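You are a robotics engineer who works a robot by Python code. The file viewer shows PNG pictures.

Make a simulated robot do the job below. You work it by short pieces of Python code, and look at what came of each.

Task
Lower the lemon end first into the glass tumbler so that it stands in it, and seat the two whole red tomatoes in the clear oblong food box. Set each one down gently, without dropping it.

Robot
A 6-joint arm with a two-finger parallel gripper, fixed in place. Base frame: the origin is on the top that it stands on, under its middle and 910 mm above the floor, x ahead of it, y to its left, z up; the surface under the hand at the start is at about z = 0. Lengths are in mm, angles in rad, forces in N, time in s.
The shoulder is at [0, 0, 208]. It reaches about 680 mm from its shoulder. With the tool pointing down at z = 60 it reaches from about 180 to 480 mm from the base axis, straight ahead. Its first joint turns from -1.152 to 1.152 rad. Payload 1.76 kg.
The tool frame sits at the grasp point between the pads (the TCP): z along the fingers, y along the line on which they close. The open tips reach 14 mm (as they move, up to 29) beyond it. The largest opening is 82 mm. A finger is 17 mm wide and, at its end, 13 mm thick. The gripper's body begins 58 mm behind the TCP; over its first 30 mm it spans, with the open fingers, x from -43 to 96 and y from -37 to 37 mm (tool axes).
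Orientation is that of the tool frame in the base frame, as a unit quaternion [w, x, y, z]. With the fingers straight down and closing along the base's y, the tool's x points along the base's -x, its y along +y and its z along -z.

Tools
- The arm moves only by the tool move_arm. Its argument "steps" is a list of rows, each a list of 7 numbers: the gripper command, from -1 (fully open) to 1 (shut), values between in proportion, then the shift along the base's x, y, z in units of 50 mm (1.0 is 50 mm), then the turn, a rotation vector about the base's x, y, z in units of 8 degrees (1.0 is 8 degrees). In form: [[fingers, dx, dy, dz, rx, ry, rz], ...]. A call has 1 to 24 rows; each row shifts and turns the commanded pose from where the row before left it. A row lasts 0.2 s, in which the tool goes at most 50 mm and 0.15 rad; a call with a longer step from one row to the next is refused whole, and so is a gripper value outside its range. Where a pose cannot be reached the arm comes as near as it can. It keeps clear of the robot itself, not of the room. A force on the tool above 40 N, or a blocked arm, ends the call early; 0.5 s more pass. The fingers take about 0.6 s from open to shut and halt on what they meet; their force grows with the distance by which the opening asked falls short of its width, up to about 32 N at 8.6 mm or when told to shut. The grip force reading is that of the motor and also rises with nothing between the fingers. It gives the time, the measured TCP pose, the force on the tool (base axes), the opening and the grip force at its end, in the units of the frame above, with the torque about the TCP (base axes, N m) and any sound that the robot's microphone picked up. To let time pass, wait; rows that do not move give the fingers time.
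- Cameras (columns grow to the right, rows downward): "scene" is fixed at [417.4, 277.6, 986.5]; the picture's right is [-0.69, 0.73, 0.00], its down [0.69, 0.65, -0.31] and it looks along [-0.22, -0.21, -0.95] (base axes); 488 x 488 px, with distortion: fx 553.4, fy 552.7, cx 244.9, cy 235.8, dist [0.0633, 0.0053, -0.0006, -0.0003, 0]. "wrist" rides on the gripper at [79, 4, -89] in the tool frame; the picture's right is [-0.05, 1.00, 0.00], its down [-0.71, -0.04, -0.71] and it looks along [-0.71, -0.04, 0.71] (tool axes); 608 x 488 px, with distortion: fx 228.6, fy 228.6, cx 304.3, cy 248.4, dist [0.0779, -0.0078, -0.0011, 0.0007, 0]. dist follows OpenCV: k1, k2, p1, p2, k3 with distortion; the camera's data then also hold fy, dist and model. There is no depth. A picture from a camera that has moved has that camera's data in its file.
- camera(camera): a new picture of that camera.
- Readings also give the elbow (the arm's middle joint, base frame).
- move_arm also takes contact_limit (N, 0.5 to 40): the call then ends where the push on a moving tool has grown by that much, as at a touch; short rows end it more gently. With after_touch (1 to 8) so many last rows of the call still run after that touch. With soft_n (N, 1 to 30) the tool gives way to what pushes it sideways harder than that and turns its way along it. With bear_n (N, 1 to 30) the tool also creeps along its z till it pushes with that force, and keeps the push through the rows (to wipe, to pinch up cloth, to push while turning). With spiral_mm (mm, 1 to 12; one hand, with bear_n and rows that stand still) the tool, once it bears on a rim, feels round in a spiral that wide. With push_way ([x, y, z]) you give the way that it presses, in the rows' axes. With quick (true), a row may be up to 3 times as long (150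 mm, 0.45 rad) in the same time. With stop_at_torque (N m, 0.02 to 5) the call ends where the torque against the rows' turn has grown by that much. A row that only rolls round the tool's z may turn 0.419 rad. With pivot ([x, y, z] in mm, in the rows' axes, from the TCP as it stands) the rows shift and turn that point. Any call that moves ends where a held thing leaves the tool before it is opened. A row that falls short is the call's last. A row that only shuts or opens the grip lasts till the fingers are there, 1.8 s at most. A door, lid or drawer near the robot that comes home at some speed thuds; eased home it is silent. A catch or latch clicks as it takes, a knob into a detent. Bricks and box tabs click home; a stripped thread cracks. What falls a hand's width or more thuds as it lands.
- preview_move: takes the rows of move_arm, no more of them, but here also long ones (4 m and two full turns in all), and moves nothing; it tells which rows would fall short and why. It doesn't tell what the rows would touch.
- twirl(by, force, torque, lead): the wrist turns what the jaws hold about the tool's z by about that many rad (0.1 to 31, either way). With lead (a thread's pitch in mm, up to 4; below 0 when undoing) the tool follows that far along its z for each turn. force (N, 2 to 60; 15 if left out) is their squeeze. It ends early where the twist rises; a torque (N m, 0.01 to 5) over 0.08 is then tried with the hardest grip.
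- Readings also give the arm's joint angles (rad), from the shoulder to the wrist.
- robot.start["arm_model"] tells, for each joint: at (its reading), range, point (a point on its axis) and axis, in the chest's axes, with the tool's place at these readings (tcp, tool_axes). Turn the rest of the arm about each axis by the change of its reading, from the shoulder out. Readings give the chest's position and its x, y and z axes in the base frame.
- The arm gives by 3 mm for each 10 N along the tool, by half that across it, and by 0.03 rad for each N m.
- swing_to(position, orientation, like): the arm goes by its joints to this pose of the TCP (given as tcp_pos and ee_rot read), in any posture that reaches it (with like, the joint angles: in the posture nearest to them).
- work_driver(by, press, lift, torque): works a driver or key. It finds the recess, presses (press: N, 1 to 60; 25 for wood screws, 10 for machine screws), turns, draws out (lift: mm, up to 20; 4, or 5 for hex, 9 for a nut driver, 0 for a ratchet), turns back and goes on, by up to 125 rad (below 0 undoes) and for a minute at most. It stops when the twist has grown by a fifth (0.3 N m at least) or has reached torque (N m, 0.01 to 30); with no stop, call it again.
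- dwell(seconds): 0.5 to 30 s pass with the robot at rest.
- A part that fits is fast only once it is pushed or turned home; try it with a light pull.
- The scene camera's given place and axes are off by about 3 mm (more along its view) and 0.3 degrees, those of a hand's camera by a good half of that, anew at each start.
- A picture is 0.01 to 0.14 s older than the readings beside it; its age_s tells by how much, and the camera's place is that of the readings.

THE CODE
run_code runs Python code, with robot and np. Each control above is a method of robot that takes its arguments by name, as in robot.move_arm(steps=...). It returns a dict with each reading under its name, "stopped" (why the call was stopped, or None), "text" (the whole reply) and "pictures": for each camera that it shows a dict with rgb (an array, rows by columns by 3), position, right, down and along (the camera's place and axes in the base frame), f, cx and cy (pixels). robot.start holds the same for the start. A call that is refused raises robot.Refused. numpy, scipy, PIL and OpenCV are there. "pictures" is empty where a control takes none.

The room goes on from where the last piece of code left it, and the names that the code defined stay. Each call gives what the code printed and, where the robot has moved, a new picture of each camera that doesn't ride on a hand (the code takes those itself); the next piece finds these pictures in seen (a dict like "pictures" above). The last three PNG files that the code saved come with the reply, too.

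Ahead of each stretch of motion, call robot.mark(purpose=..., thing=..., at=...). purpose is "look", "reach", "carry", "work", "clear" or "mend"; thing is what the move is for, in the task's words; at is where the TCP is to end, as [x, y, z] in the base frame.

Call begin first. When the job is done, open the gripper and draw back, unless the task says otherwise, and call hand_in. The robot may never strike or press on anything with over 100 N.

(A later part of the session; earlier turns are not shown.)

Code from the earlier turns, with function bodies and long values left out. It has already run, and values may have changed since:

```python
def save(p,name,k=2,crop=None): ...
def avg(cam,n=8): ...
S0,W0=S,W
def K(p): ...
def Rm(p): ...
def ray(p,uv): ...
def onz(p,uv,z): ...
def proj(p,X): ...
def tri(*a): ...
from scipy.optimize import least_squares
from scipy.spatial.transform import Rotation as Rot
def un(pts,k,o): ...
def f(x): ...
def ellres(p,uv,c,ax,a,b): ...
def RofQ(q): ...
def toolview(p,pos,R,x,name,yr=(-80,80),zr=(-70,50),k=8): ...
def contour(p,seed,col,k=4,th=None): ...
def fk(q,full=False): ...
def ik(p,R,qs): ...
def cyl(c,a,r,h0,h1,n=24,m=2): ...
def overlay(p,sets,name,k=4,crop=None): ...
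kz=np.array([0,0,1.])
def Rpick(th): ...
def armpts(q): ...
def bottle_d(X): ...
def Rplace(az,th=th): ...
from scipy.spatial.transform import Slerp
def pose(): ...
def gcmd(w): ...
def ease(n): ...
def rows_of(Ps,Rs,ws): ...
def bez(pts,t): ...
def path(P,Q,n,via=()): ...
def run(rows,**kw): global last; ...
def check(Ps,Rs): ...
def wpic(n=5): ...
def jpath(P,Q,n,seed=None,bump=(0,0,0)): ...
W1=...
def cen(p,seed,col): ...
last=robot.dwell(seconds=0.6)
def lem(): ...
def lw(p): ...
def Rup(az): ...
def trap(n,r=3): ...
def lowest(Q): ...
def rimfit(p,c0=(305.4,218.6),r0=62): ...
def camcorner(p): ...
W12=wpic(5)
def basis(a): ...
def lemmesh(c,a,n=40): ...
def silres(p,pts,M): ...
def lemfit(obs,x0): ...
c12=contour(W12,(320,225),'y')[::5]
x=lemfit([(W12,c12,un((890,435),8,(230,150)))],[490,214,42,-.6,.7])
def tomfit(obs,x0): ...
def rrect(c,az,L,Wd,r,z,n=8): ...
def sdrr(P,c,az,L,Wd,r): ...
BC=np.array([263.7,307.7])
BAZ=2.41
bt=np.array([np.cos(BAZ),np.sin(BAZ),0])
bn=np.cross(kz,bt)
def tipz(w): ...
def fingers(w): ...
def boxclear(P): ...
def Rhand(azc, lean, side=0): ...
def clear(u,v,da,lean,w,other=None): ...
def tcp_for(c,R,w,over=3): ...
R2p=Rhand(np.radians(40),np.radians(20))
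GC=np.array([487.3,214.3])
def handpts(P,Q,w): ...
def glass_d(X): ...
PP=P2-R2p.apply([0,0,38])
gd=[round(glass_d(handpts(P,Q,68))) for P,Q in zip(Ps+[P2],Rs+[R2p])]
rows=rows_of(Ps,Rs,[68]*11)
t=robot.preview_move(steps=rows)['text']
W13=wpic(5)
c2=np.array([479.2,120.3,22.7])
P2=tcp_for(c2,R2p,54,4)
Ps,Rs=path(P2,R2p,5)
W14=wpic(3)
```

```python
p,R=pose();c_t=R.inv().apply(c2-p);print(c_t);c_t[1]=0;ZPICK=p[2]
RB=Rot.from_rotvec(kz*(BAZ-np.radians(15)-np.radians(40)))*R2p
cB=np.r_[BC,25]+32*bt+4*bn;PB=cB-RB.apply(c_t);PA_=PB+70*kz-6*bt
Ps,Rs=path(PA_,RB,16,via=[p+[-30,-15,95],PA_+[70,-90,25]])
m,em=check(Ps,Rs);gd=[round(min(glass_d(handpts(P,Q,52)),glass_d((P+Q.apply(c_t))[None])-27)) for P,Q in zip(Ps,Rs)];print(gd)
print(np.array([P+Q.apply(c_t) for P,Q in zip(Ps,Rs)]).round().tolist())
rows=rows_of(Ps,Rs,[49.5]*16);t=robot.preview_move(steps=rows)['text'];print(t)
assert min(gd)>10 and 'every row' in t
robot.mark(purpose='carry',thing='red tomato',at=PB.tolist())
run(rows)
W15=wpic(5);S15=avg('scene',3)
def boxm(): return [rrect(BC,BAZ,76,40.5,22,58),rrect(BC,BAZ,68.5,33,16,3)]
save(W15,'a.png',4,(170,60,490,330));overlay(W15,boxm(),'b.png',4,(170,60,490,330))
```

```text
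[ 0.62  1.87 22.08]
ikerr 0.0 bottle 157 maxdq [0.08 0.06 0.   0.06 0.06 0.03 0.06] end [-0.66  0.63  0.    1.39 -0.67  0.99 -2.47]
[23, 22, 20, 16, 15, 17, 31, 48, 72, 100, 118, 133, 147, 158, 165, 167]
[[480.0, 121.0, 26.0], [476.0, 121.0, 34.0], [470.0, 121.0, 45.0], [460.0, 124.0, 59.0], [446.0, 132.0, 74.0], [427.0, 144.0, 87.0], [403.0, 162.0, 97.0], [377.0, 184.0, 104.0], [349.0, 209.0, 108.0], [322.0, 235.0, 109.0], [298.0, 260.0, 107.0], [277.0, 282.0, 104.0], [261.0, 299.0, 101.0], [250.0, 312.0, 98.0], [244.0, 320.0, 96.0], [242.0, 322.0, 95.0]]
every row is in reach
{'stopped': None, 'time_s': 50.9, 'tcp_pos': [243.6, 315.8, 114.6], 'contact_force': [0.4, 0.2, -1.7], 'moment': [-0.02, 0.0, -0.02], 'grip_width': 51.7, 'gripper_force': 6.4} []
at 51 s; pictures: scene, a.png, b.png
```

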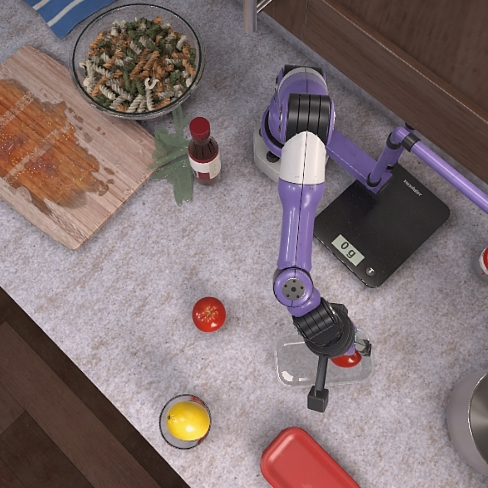

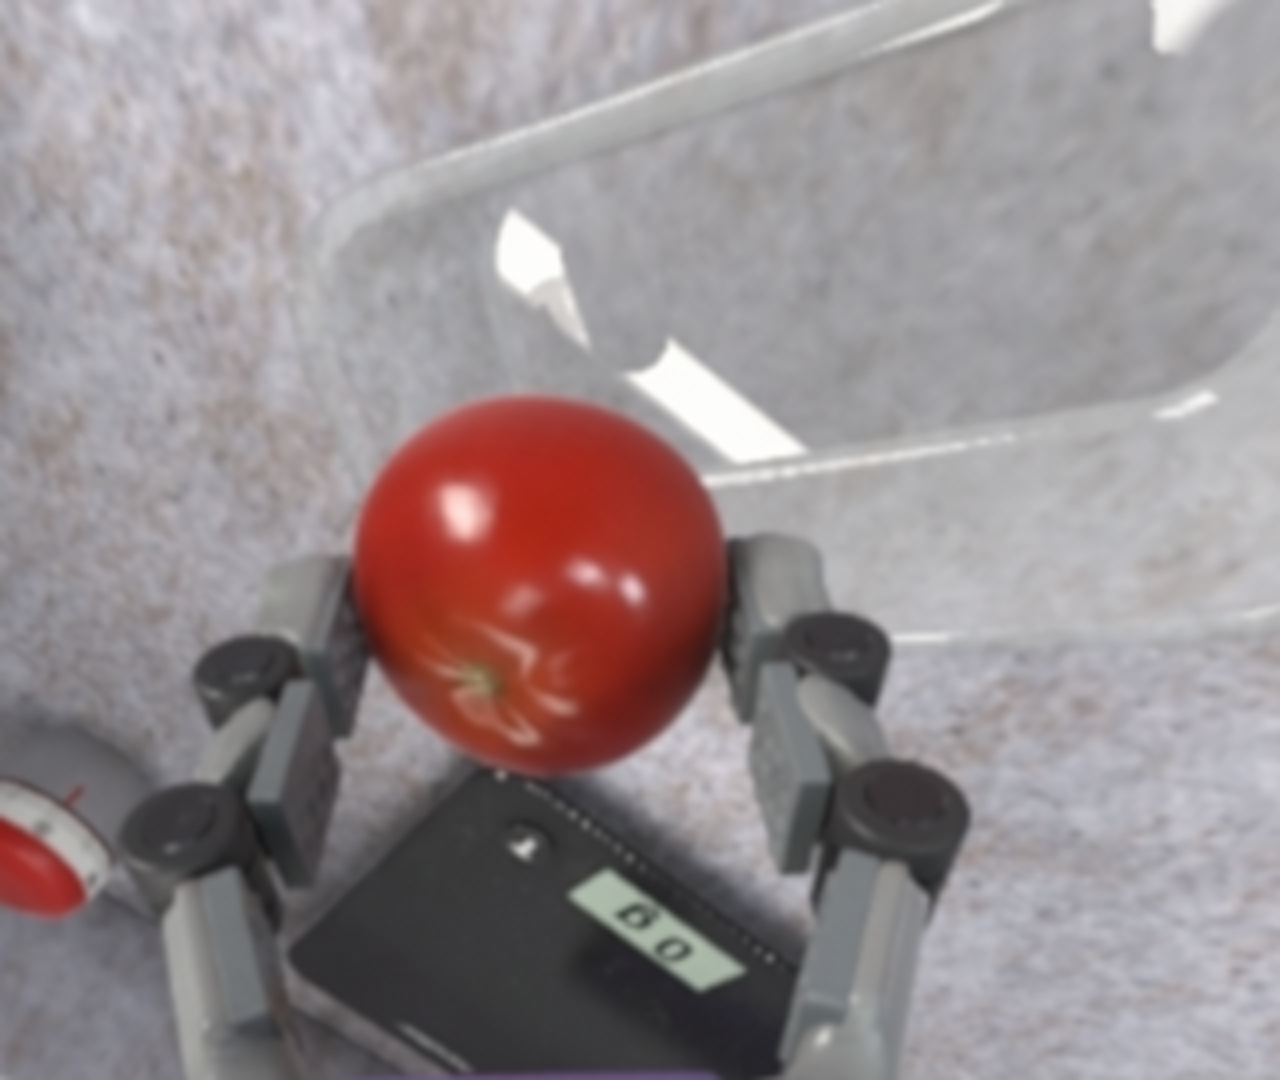

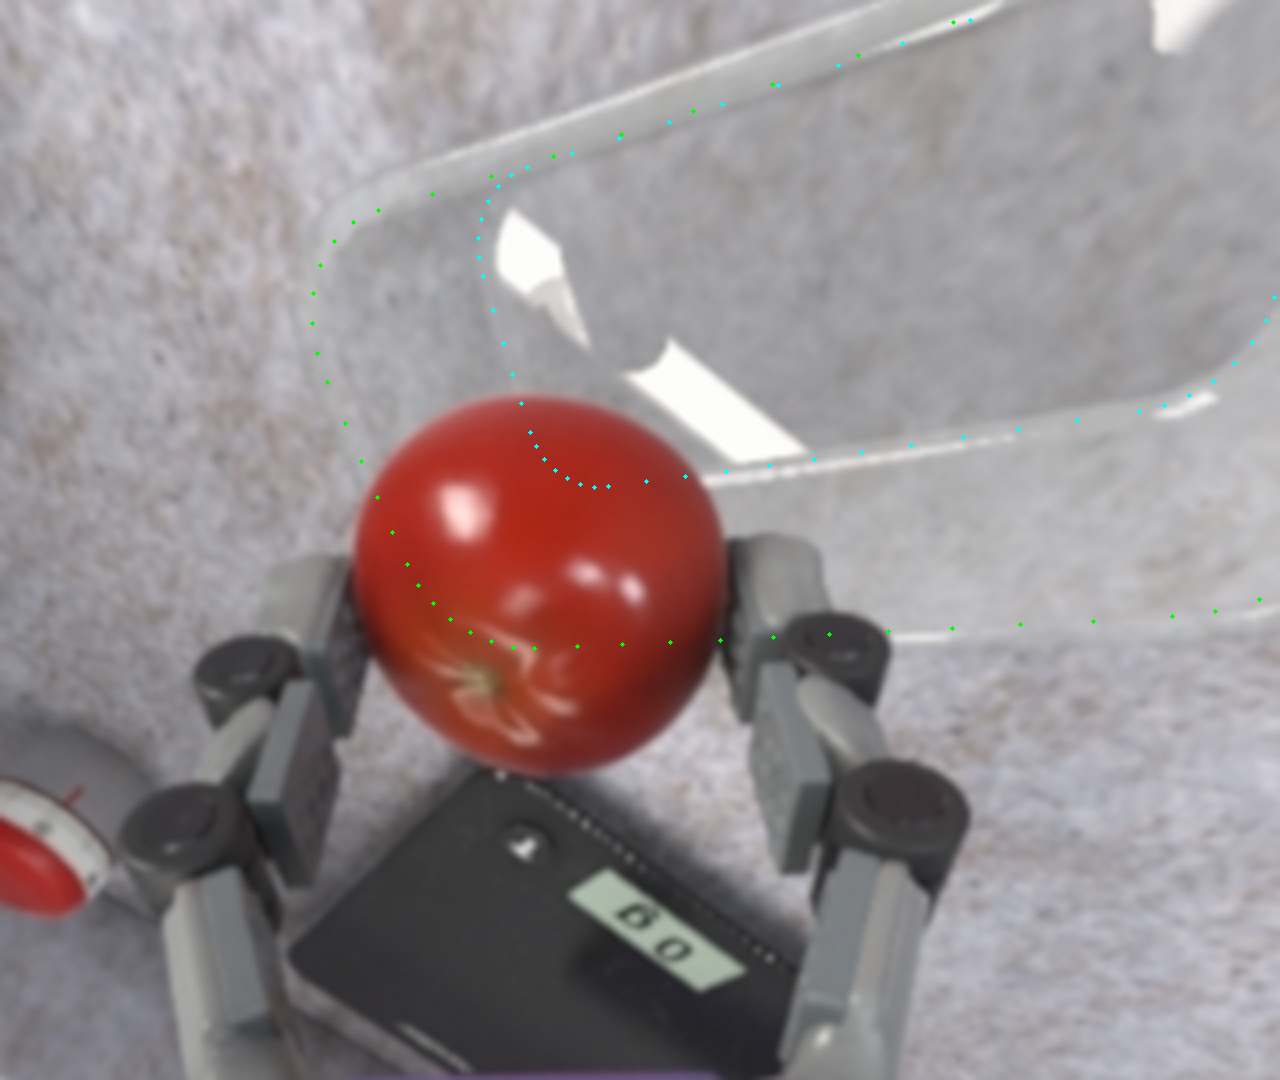

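```python
p,R=pose();print(p-PA_)
cB=np.r_[BC,25]+33*bt+5*bn;PB=cB-RB.apply(c_t);print('clear',boxclear(RB.apply(fingers(57))+PB))
P1=PB+7*kz-0.7*bt
Ps,Rs=path(P1,RB,7);print([round(boxclear(np.r_[Q.apply(fingers(52))+P,[np.r_[BC,0]]]),1) for P,Q in zip(Ps,Rs)])
robot.mark(purpose='carry',thing='red tomato',at=PB.tolist())
run(rows_of(Ps,Rs,[49.5]*7))
g=gcmd(49.5)
run([[g,0,0,-1.1/50,0,0,0]]*12,contact_limit=2.0)
p,R=pose();c=p+R.apply(c_t);print(c,(c-np.r_[BC,0])@bt,(c-np.r_[BC,0])@bn)
W16=wpic(4);S16=avg('scene',3)
overlay(W16,boxm(),'b.png',3,(150,60,550,360));save(S16,'c.png',8,(260,300,390,410))
```

```text
[-1.69  0.37 -1.15]
clear 1.8825585662357724
[np.float64(33.0), np.float64(33.0), np.float64(17.3), np.float64(13.0), np.float64(7.5), np.float64(5.8), np.float64(5.1)]
{'stopped': None, 'time_s': 52.8, 'tcp_pos': [242.1, 318.3, 51.7], 'contact_force': [-0.7, -0.4, -0.6], 'moment': [-0.02, 0.0, 0.0], 'grip_width': 51.7, 'gripper_force': 6.7} []
{'stopped': "stopped in row 6: the force on the tool changed by as much as was asked; the commanded pose now lies on the row's line, as far along as the tool got", 'time_s': 54.5, 'tcp_pos': [240.2, 317.3, 49.4], 'contact_force': [0.2, -0.4, 1.0], 'moment': [0.01, -0.02, 0.02], 'grip_width': 51.7, 'gripper_force': 6.9} []
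[236.43 323.98  28.69] 31.165925798691987 6.1017138520169185
at 54 s; pictures: scene, b.png, c.png
```

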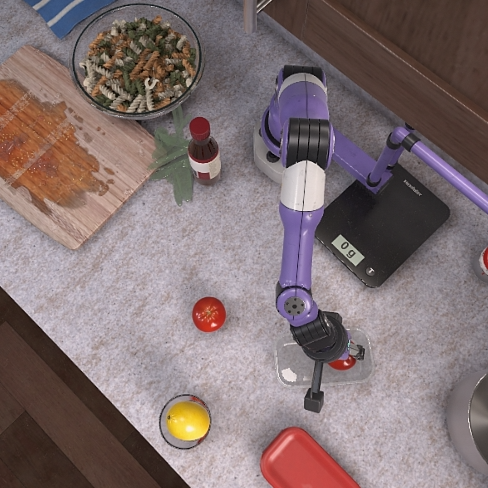

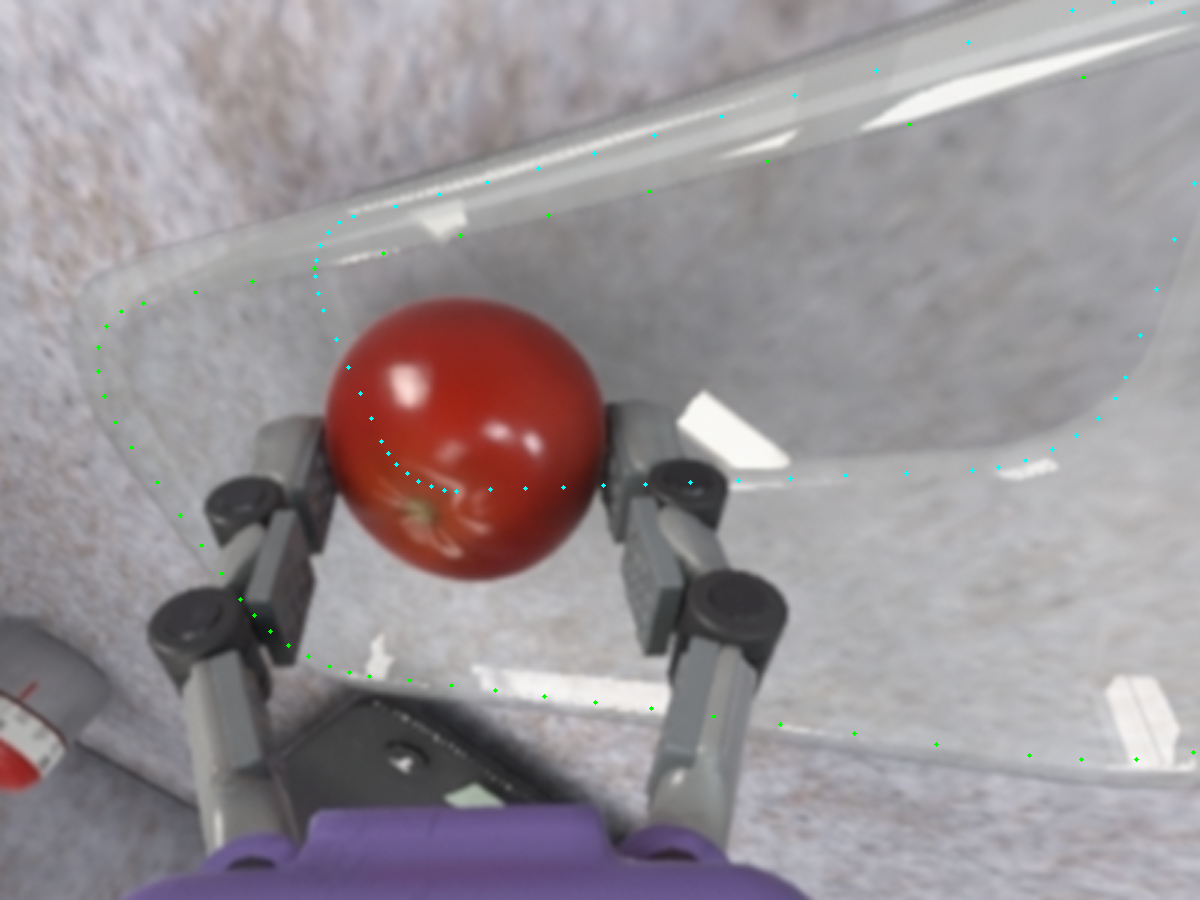

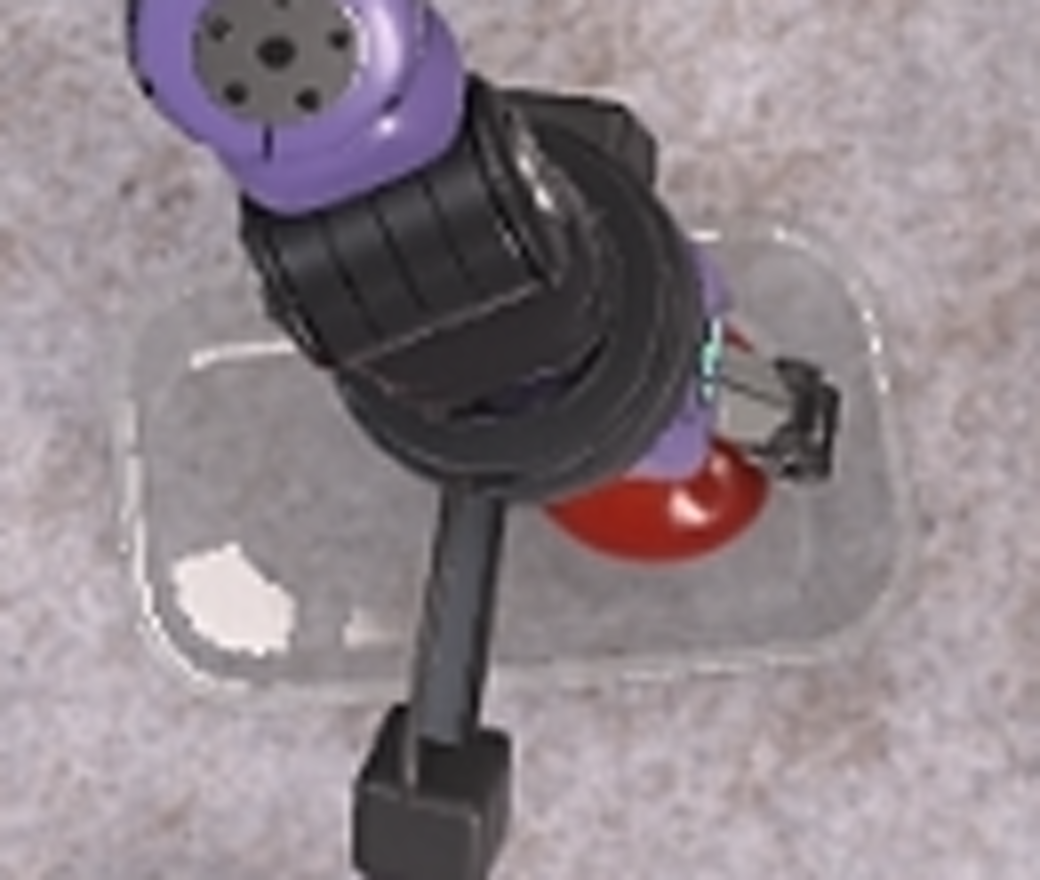

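```python
p,R=pose()
R1p=Rhand(np.radians(92),np.radians(-3));c1=np.array([342.3,115.8,23.8]);P1g=tcp_for(c1,R1p,57,3);PP=P1g+40*kz
n=17;e=ease(n);sl=Slerp([0,1],Rot.concatenate([R,R1p]))
ctl=[p,p-R.apply([0,0,55]),p-R.apply([0,0,55])+[5,-5,65],PP+[-15,45,70],PP]
Ps=[bez(ctl,t) for t in e];sm=lambda t:(lambda s:s*s*(3-2*s))(np.clip((t-.15)/.85,0,1));Rs=[sl(sm(t)) for t in e]
ws=[57 if t<.35 else 64 if t<.45 else 72 for t in e]
def wall_d(X):
    f=np.clip((X[:,2]-3)/55,0,1);d=sdrr(X,BC,BAZ,68.5+7.5*f,33+7.5*f,16+6*f)
    return np.hypot(np.maximum(np.abs(d-3)-3,0),np.maximum(X[:,2]-60,0)).min()
wd=[round(wall_d(handpts(P,Q,w))) for P,Q,w in zip(Ps,Rs,ws)];print(wd);m,em=check(Ps,Rs)
rows=[[gcmd(57),0,0,0,0,0,0]]+rows_of(Ps,Rs,ws);t=robot.preview_move(steps=rows)['text'];print(t,np.linalg.norm(np.array(rows)[:,1:4],axis=1).max())
assert min(wd)>=2 and min(wd[5:])>=10 and 'every row' in t
robot.mark(purpose='clear',thing='red tomato',at=p.tolist())
run(rows[:1])
robot.mark(purpose='reach',thing='second red tomato',at=P1g.tolist())
run(rows[1:])
W17=wpic(5);S17=avg('scene',5);save(W17,'w.png',2);overlay(S17,boxm(),'c.png',8,(260,300,390,410))
T1=tomfit([(S0,contour(S0,(208,314),'r')),(W14,contour(W14,(465,325),'r')),(W17,contour(W17,proj(W17,c1)[0],'r'))],[341,117,24,24,29])
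```

```text
[5, 8, 9, 9, 11, 14, 28, 42, 55, 64, 57, 53, 55, 63, 69, 73, 74]
ikerr 0.0 bottle 203 maxdq [0.03 0.04 0.   0.02 0.15 0.06 0.09] end [-0.37  0.55  0.    1.59  0.09  1.02 -2.89]
every row is in reach 0.5850207943435398
{'stopped': None, 'time_s': 55.2, 'tcp_pos': [240.3, 317.3, 49.3], 'contact_force': [0.9, 0.0, -0.1], 'moment': [-0.01, 0.02, 0.0], 'grip_width': 56.5, 'gripper_force': 0.1} []
{'stopped': None, 'time_s': 59.1, 'tcp_pos': [343.7, 116.8, 84.5], 'contact_force': [0.0, -0.5, 0.2], 'moment': [-0.02, 0.01, -0.01], 'grip_width': 71.7, 'gripper_force': 0.0} []
[340.37 115.81  21.57  22.56  29.66] 0.5895828885586171
at 59 s; pictures: scene, w.png, c.png
```

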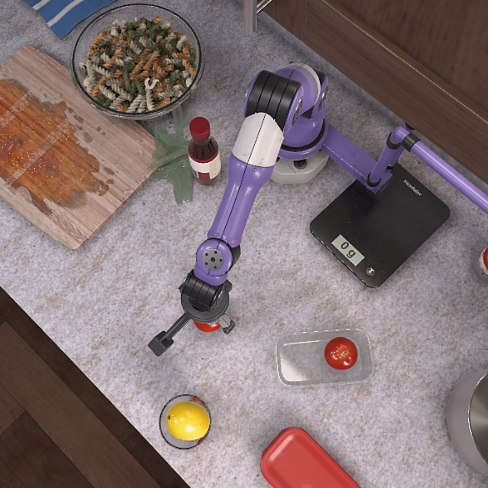

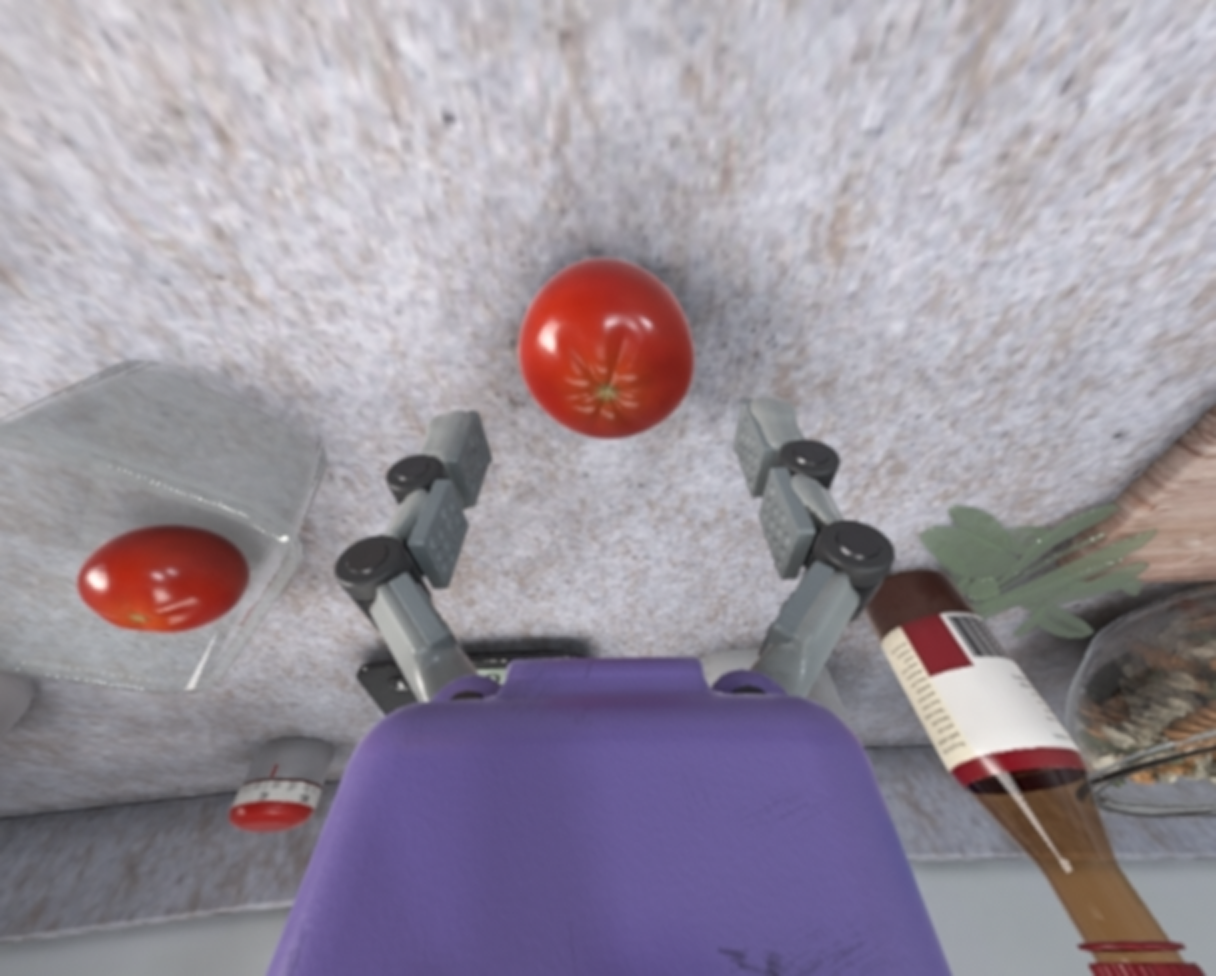

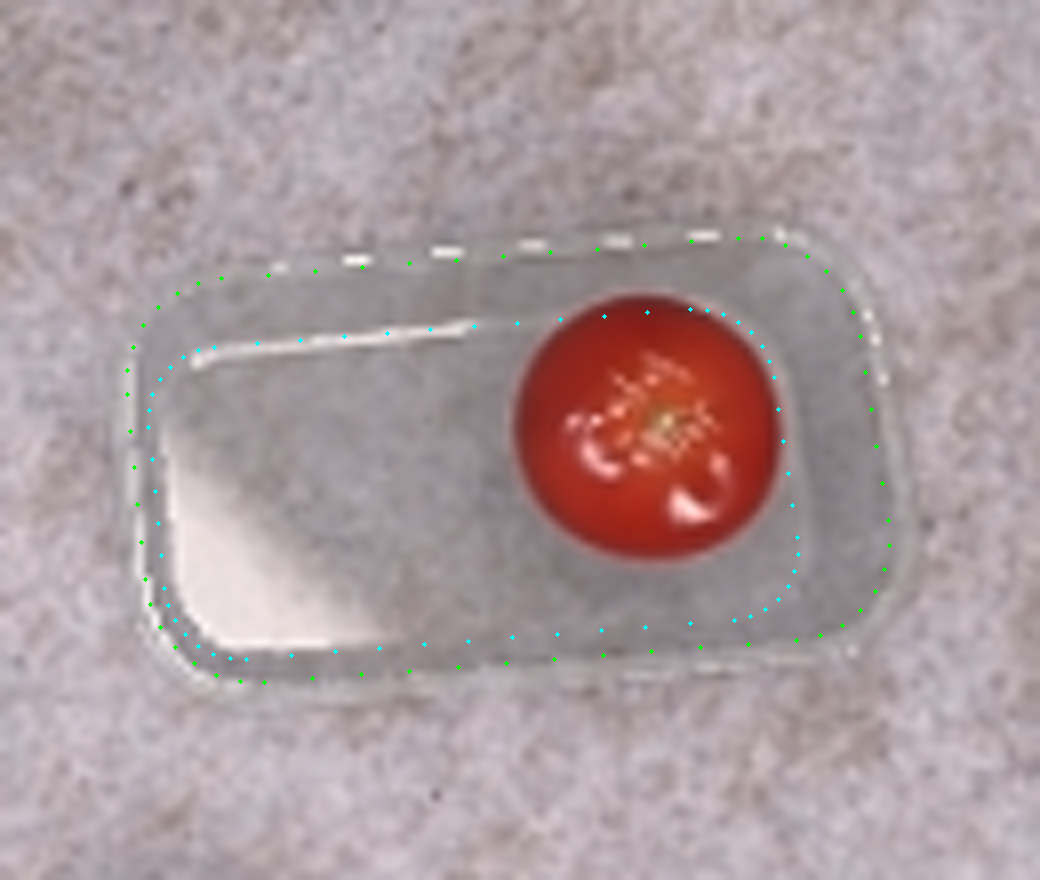

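```python
u17=contour(W17,proj(W17,c1)[0],'r')
r=least_squares(lambda x:ellres(W17,u17,np.array([x[0],x[1],22.8]),kz,22.8,x[2]),[341,116,29],loss='cauchy');print(r.x)
c1=np.array([(r.x[0]+341)/2,r.x[1],22.8]);P1g=tcp_for(c1,R1p,57,3.5)
oc=onz(S17,[cen(S17,(341,353),'r')],27.5)[0];d=oc-np.r_[262.8,308.8,0];print('first',d@bt,d@bn);oc=np.r_[BC,26]+(d@bt)*bt+(d@bn)*bn
Ps,Rs=path(P1g,R1p,5)
robot.mark(purpose='reach',thing='second red tomato',at=P1g.tolist())
run(rows_of(Ps+[P1g]*2,Rs+[R1p]*2,[72,72,72,69,65,60,52.5])+[[gcmd(52.5),0,0,0,0,0,0]])
W18=wpic(3);save(W18,'w.png',2)
```

```text
[341.45 114.96  29.07]
first 34.02442084544384 6.044907945738272
{'stopped': None, 'time_s': 61.3, 'tcp_pos': [339.9, 116.1, 42.4], 'contact_force': [-0.5, -0.7, 2.9], 'moment': [0.01, 0.01, 0.04], 'grip_width': 55.6, 'gripper_force': 11.4} []
at 61 s; pictures: scene, w.png
```

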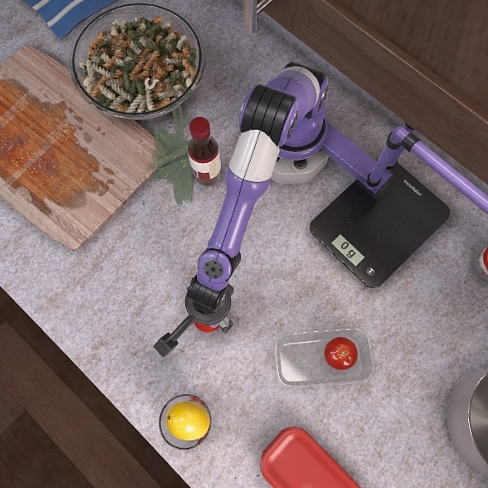

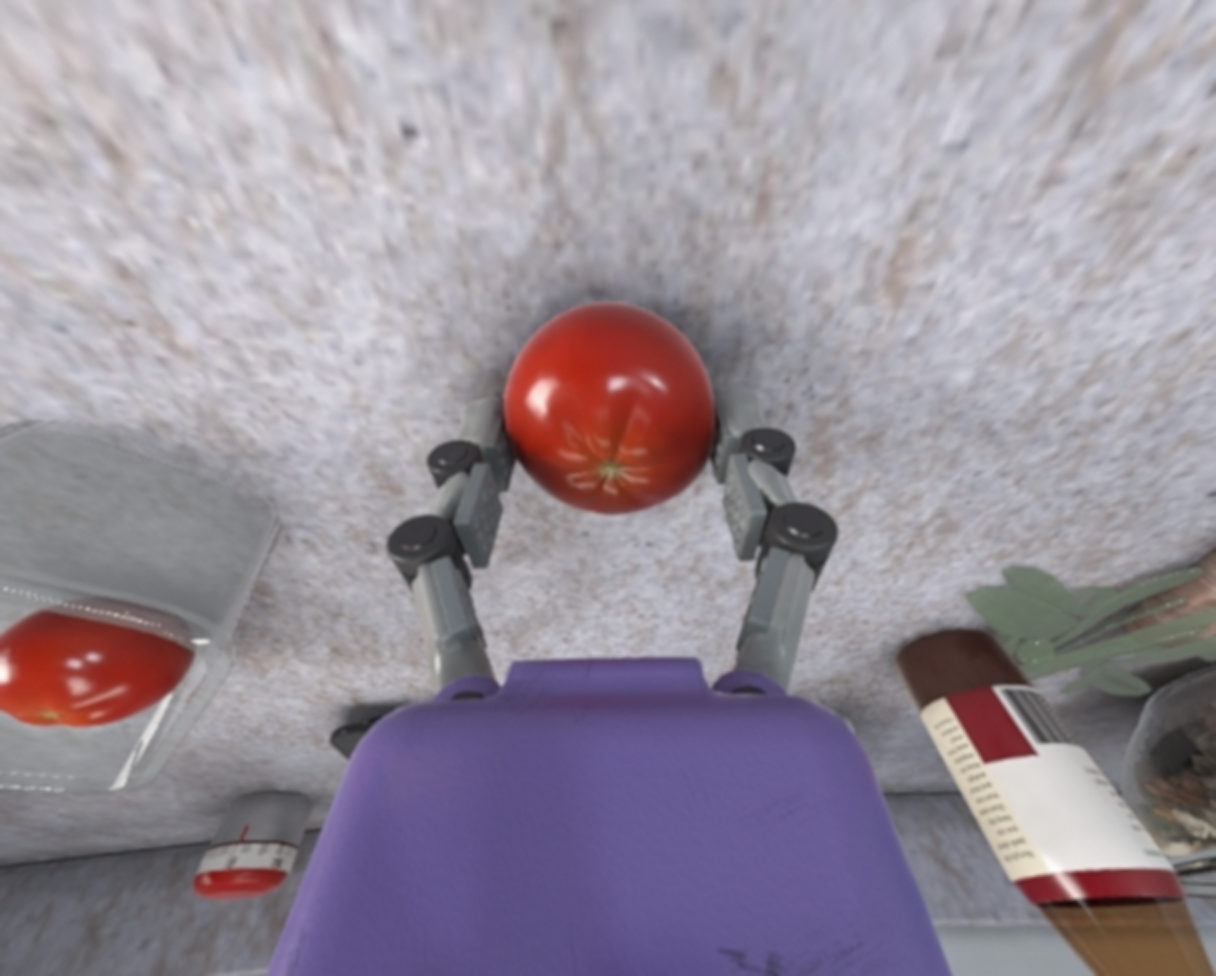

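```python
p,R=pose();c_t=R.inv().apply(c1-p);print(c_t);c_t[0]*=.5;c_t[1]=0
b=max((round(clear(u,v,da,-3,56.5,(oc,27)).min(),2),u,v,da) for u in np.arange(-31,-22,.5) for v in np.arange(-3,3,.5) for da in (28,30,32,34,36));print(b)
_,u,v,da=b
RB=Rot.from_rotvec(kz*(BAZ-np.radians(da)-np.radians(92)))*R1p
cB=np.r_[BC,27.5]+u*bt+v*bn;PB=cB-RB.apply(c_t);PA_=PB+66*kz
Ps,Rs=path(PA_,RB,13,via=[p+[0,10,85],PA_+[25,-75,22]])
m,em=check(Ps,Rs);wd=[round(min(wall_d(handpts(P,Q,56)),wall_d((P+Q.apply(c_t))[None])-28)) for P,Q in zip(Ps,Rs)];gd=[round(glass_d(handpts(P,Q,56))) for P,Q in zip(Ps,Rs)];print(wd,gd)
rows=rows_of(Ps,Rs,[52.5]*13);t=robot.preview_move(steps=rows)['text'];print(t)
assert min(wd)>10 and min(gd)>20 and 'every row' in t
robot.mark(purpose='carry',thing='second red tomato',at=PB.tolist())
run(rows)
W19=wpic(5);overlay(W19,boxm(),'b.png',3,(90,40,490,330));p,R=pose();print(p-PA_)
```

```text
[ 1.26  0.16 19.64]
(np.float64(3.73), np.float64(-27.5), np.float64(0.5), 34)
ikerr 0.0 bottle 193 maxdq [0.07 0.04 0.   0.06 0.01 0.05 0.04] end [-0.84  0.7   0.    1.21  0.14  1.25 -2.68]
[74, 74, 69, 64, 53, 42, 33, 20, 15, 18, 22, 23, 24] [73, 75, 80, 87, 95, 103, 110, 116, 123, 131, 138, 143, 144]
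every row is in reach
{'stopped': None, 'time_s': 64.4, 'tcp_pos': [283.6, 292.1, 112.3], 'contact_force': [0.5, 0.1, -1.1], 'moment': [-0.02, 0.0, -0.02], 'grip_width': 55.0, 'gripper_force': 10.2} []
[ 0.63  2.3  -0.81]
at 64 s; pictures: scene, b.png
```

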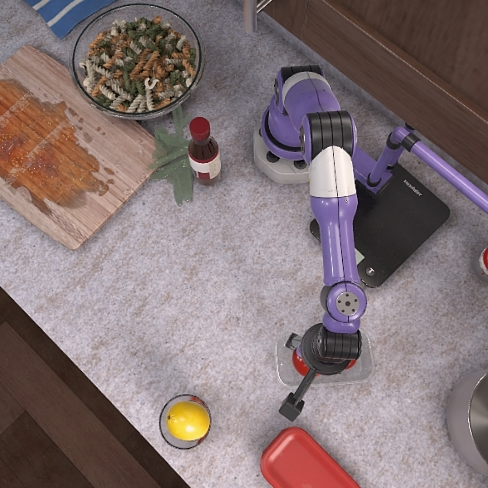

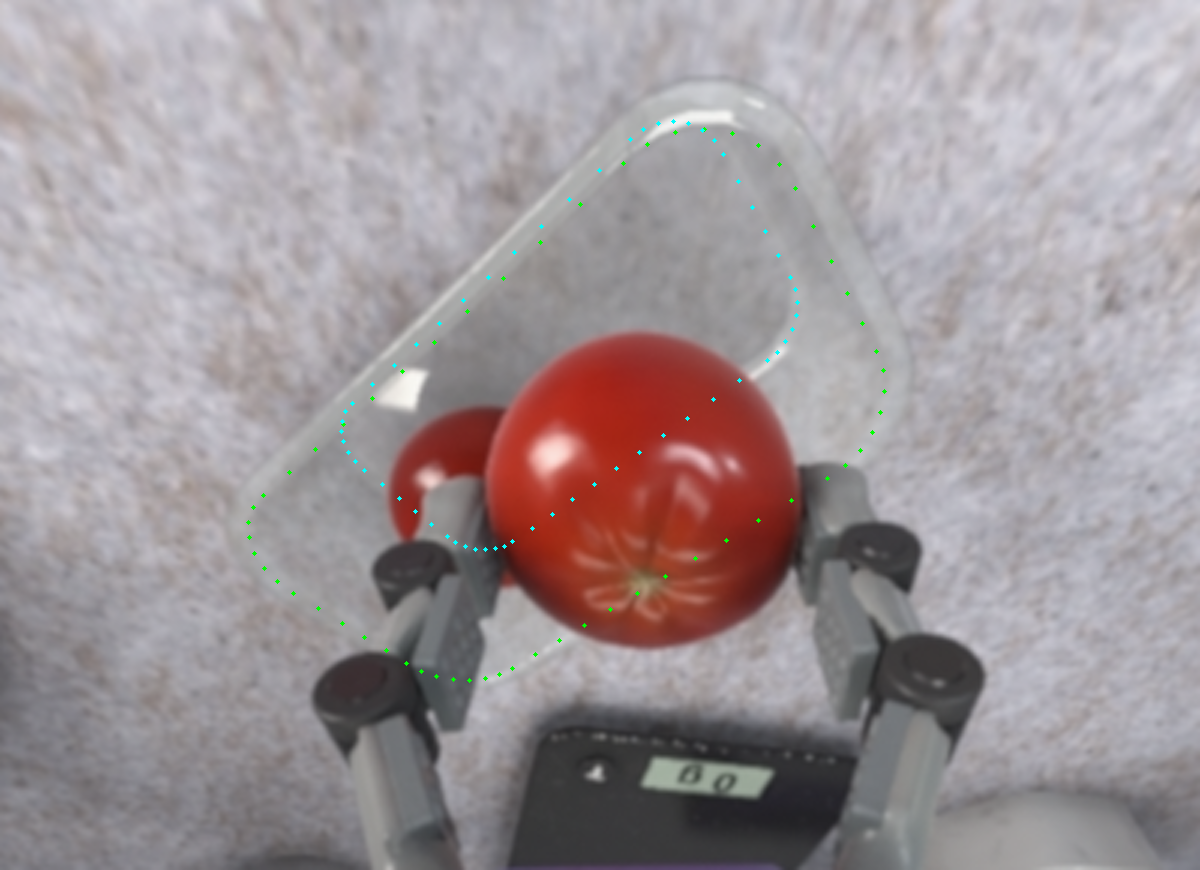

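```python
p,R=pose();g=gcmd(52.5);dxy=(PB-p)[:2]*.7+[.4,0]
dz=[3]+[5]*10+[4,3,2]+[1.1]*9
rows=[[g,*(dxy/3/50 if i<3 else (0,0)),-d/50,0,0,0] for i,d in enumerate(dz)]
run(rows,contact_limit=2.5)
p,R=pose();c=p+R.apply(c_t);print(c,(c-np.r_[BC,0])@bt,(c-np.r_[BC,0])@bn)
W20=wpic(4);S20=avg('scene',3)
overlay(W20,boxm(),'b.png',3,(90,40,490,360));save(S20,'c.png',8,(260,300,390,410))
```

```text
{'stopped': "stopped in row 20: the force on the tool changed by as much as was asked; the commanded pose now lies on the row's line, as far along as the tool got", 'time_s': 68.8, 'tcp_pos': [282.8, 289.1, 47.6], 'contact_force': [-0.1, 0.0, 0.8], 'moment': [0.0, 0.01, -0.01], 'grip_width': 55.0, 'gripper_force': 10.4} []
[283.7  288.22  27.99] -27.892263588652344 1.131193264264486
at 69 s; pictures: scene, b.png, c.png
```

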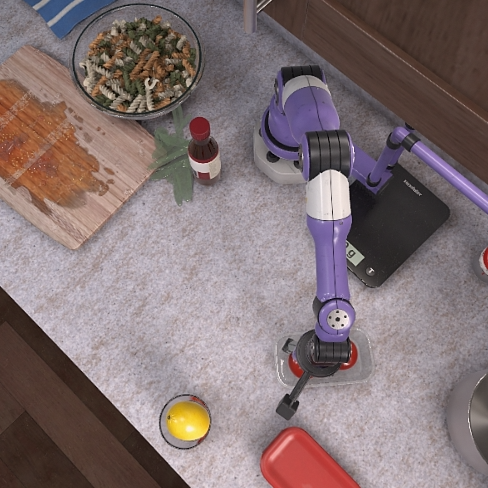

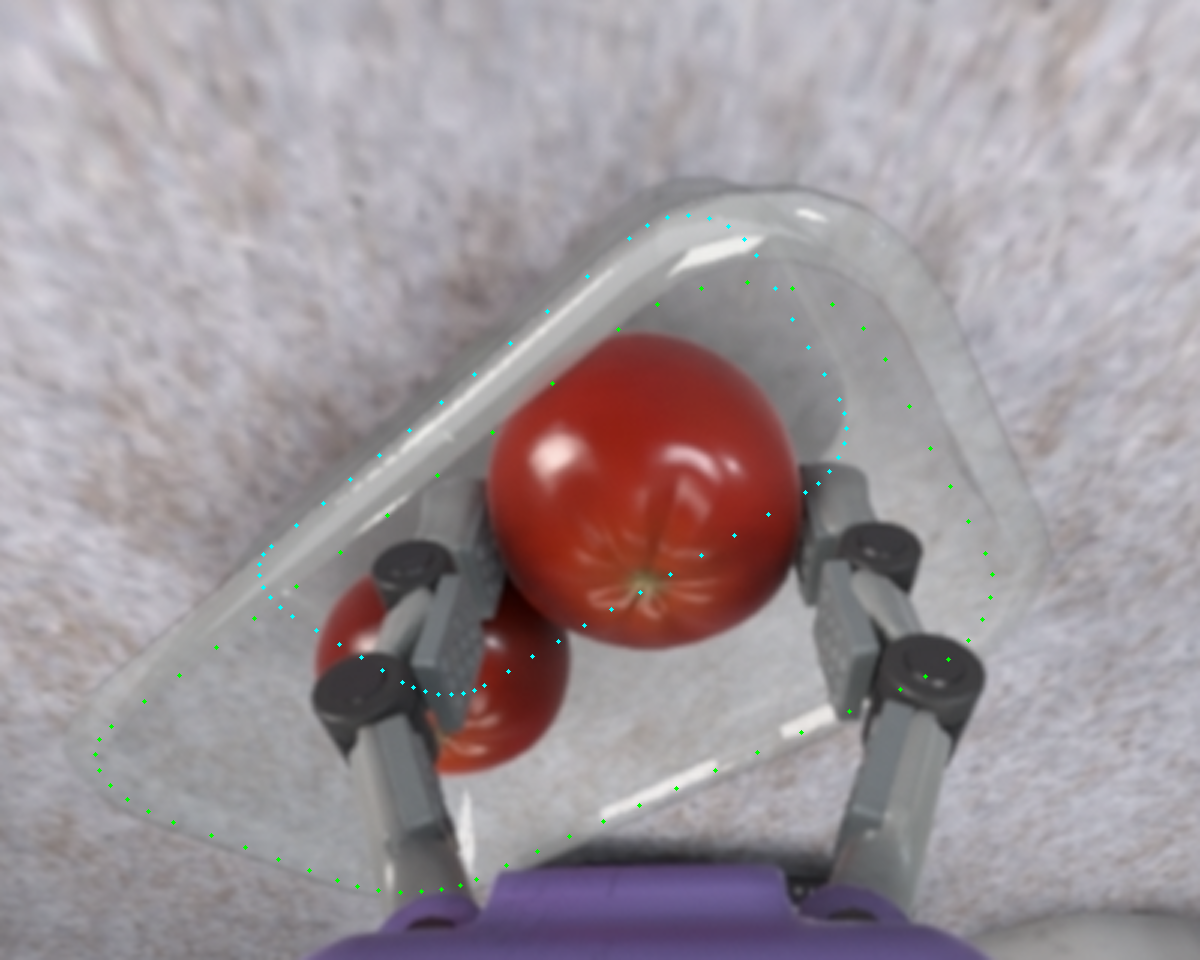

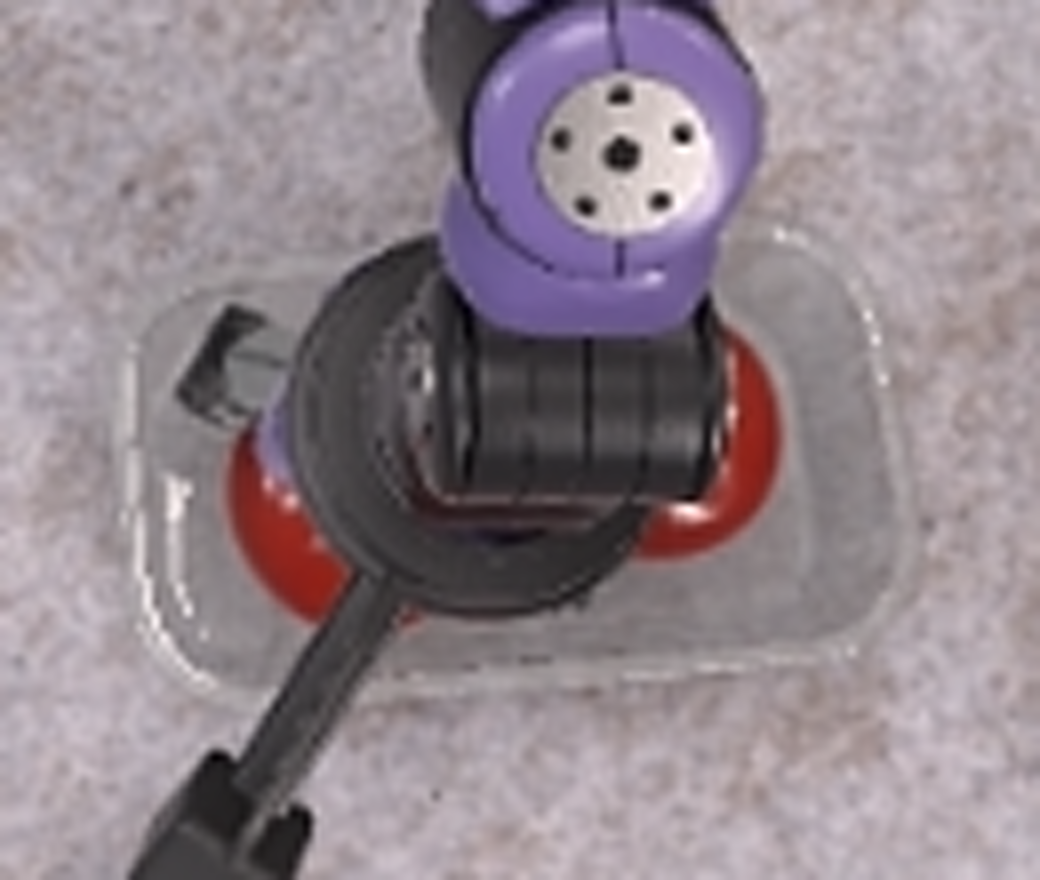

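```python
p,R=pose();PE=np.array([305,205,155.]);RE=Rhand(np.radians(96),0)
n=11;e=ease(n);sl=Slerp([0,1],Rot.concatenate([R,RE]));ctl=[p,p+65*kz,p+110*kz,PE]
Ps=[bez(ctl,t) for t in e];Rs=[sl(sm(t)) for t in e];ws=[60.5 if t<.35 else 70 if t<.5 else 82 for t in e]
wd=[round(wall_d(handpts(P,Q,w))) for P,Q,w in zip(Ps,Rs,ws)];print(wd);check(Ps,Rs)
rows=[[gcmd(60.5),0,0,0,0,0,0]]+rows_of(Ps,Rs,ws);t=robot.preview_move(steps=rows)['text'];print(t)
assert min(wd)>=2 and 'every row' in t
robot.mark(purpose='clear',thing='second red tomato',at=PE.tolist())
run(rows)
W21=wpic(4);S21=avg('scene',5)
save(S21,'c.png',4,(130,290,400,470));save(W21,'w.png',2)
save(np.concatenate([S0['rgb'],S21['rgb']],1),'a.png',1.3)
```

```text
[3, 6, 8, 20, 39, 61, 74, 84, 83, 82, 81]
ikerr 0.0 bottle 240 maxdq [0.05 0.05 0.   0.05 0.04 0.05 0.03] end [-0.59  0.45  0.    1.44 -0.    1.25 -2.65]
every row is in reach
{'stopped': None, 'time_s': 72.4, 'tcp_pos': [307.3, 205.9, 153.6], 'contact_force': [-0.4, -0.4, 0.9], 'moment': [-0.01, 0.01, 0.04], 'grip_width': 81.8, 'gripper_force': 0.1} []
at 72 s; pictures: scene, c.png, w.png, a.png
```

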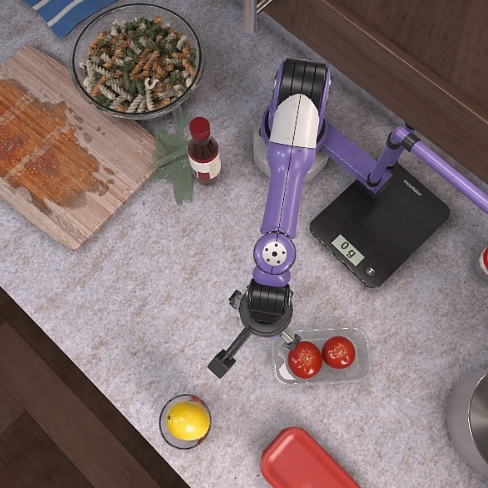

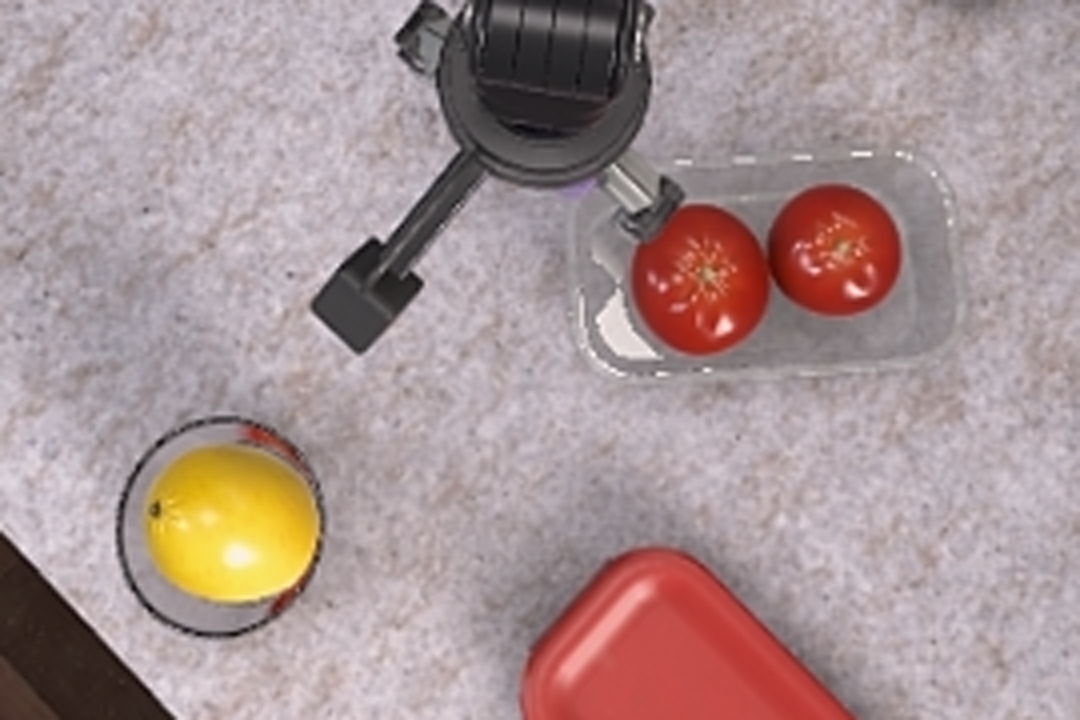

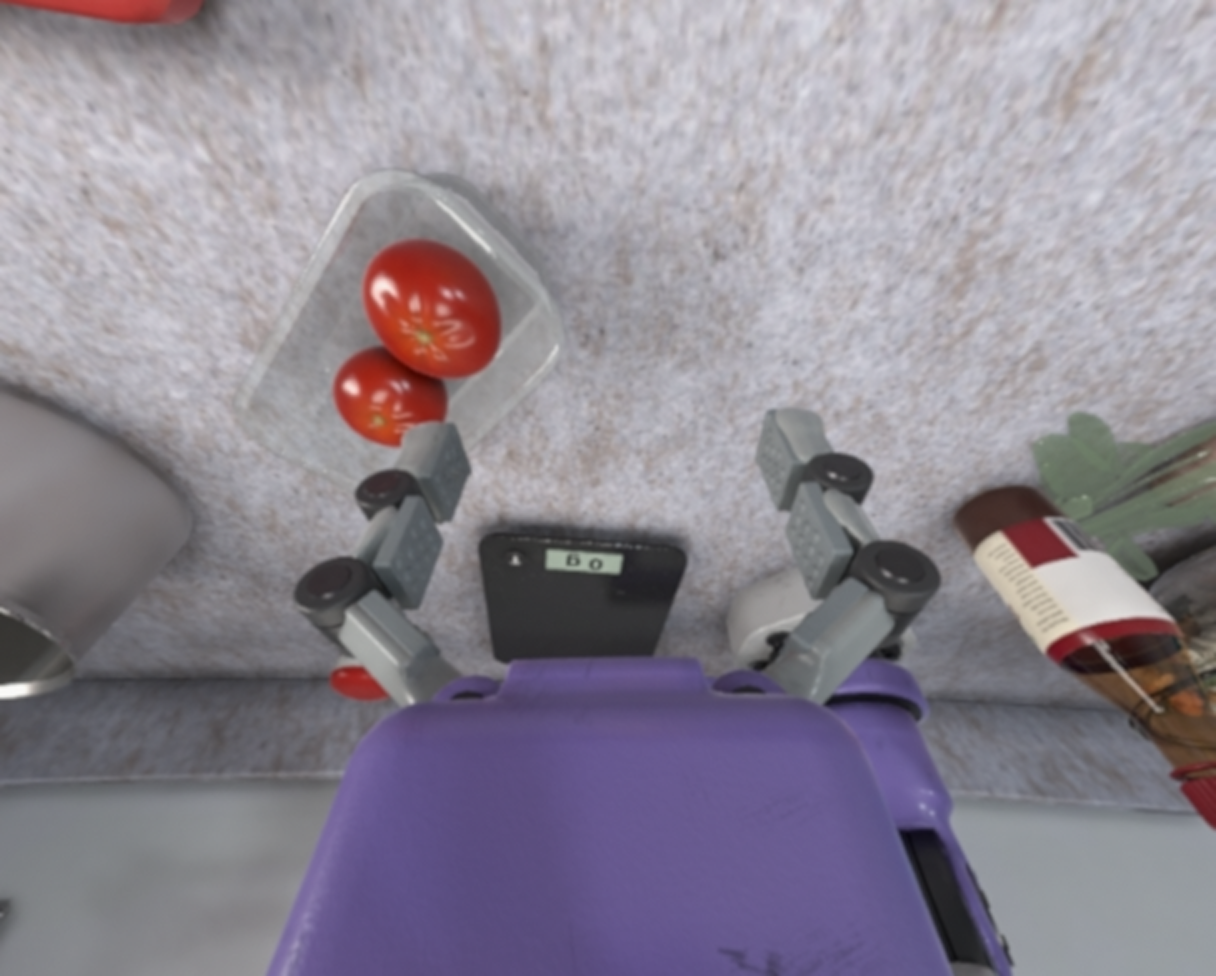

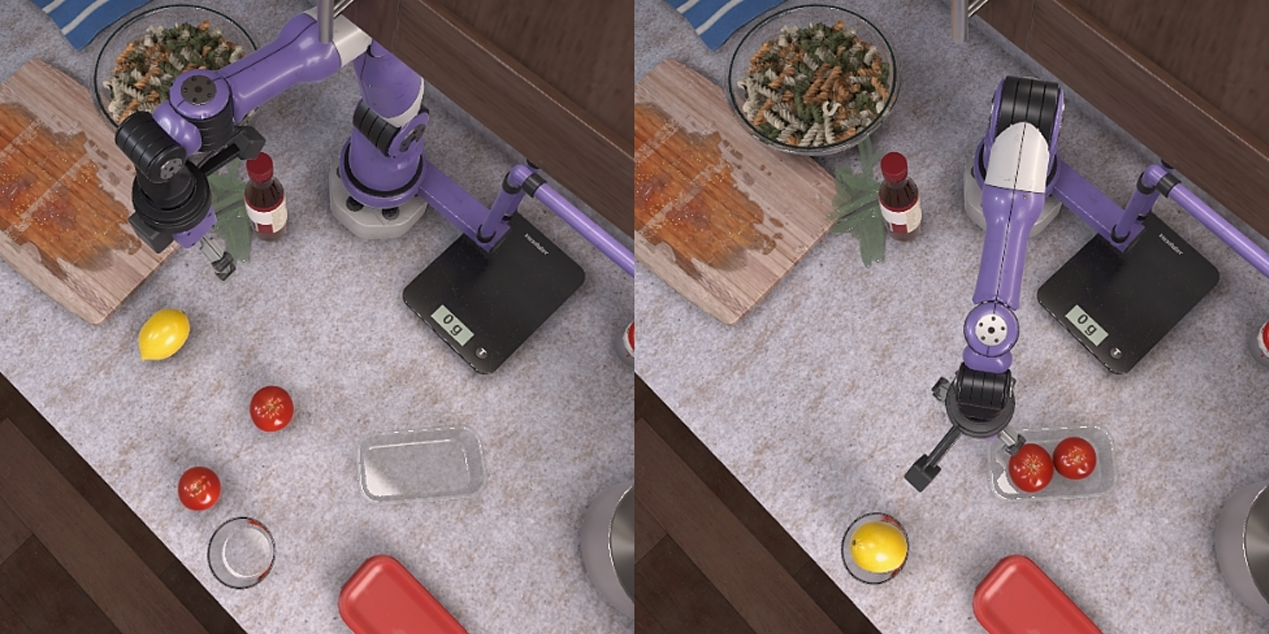

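```python
st_,e=tri((W12,un((890,435),8,(230,150))),(W14,un((371,584),2,(0,0))));print(st_,e)
x=lemfit([(W12,c12,un((890,435),8,(230,150))),(W14,np.zeros((0,2)),un((371,584),2,(0,0)))],x)
overlay(W14,[lemmesh(x[:3],np.array([x[3],x[4],-1.]),20),cyl([*GC,0],kz,38.5,90,90,m=1,n=40),cyl([*GC,0],kz,31,9,9,m=1,n=40)],'a.png',6,(110,200,300,380))
save(S21,'c.png',11,(140,375,235,470))
```

```text
[501.72 191.21  73.97] [array([-0. , -0.3]), array([0.4, 0.1])]
[486.96 214.23  43.16  -0.48   0.75] lean 41.57047318365835 res 0.5230114610787016
at 72 s; pictures: a.png, c.png
```

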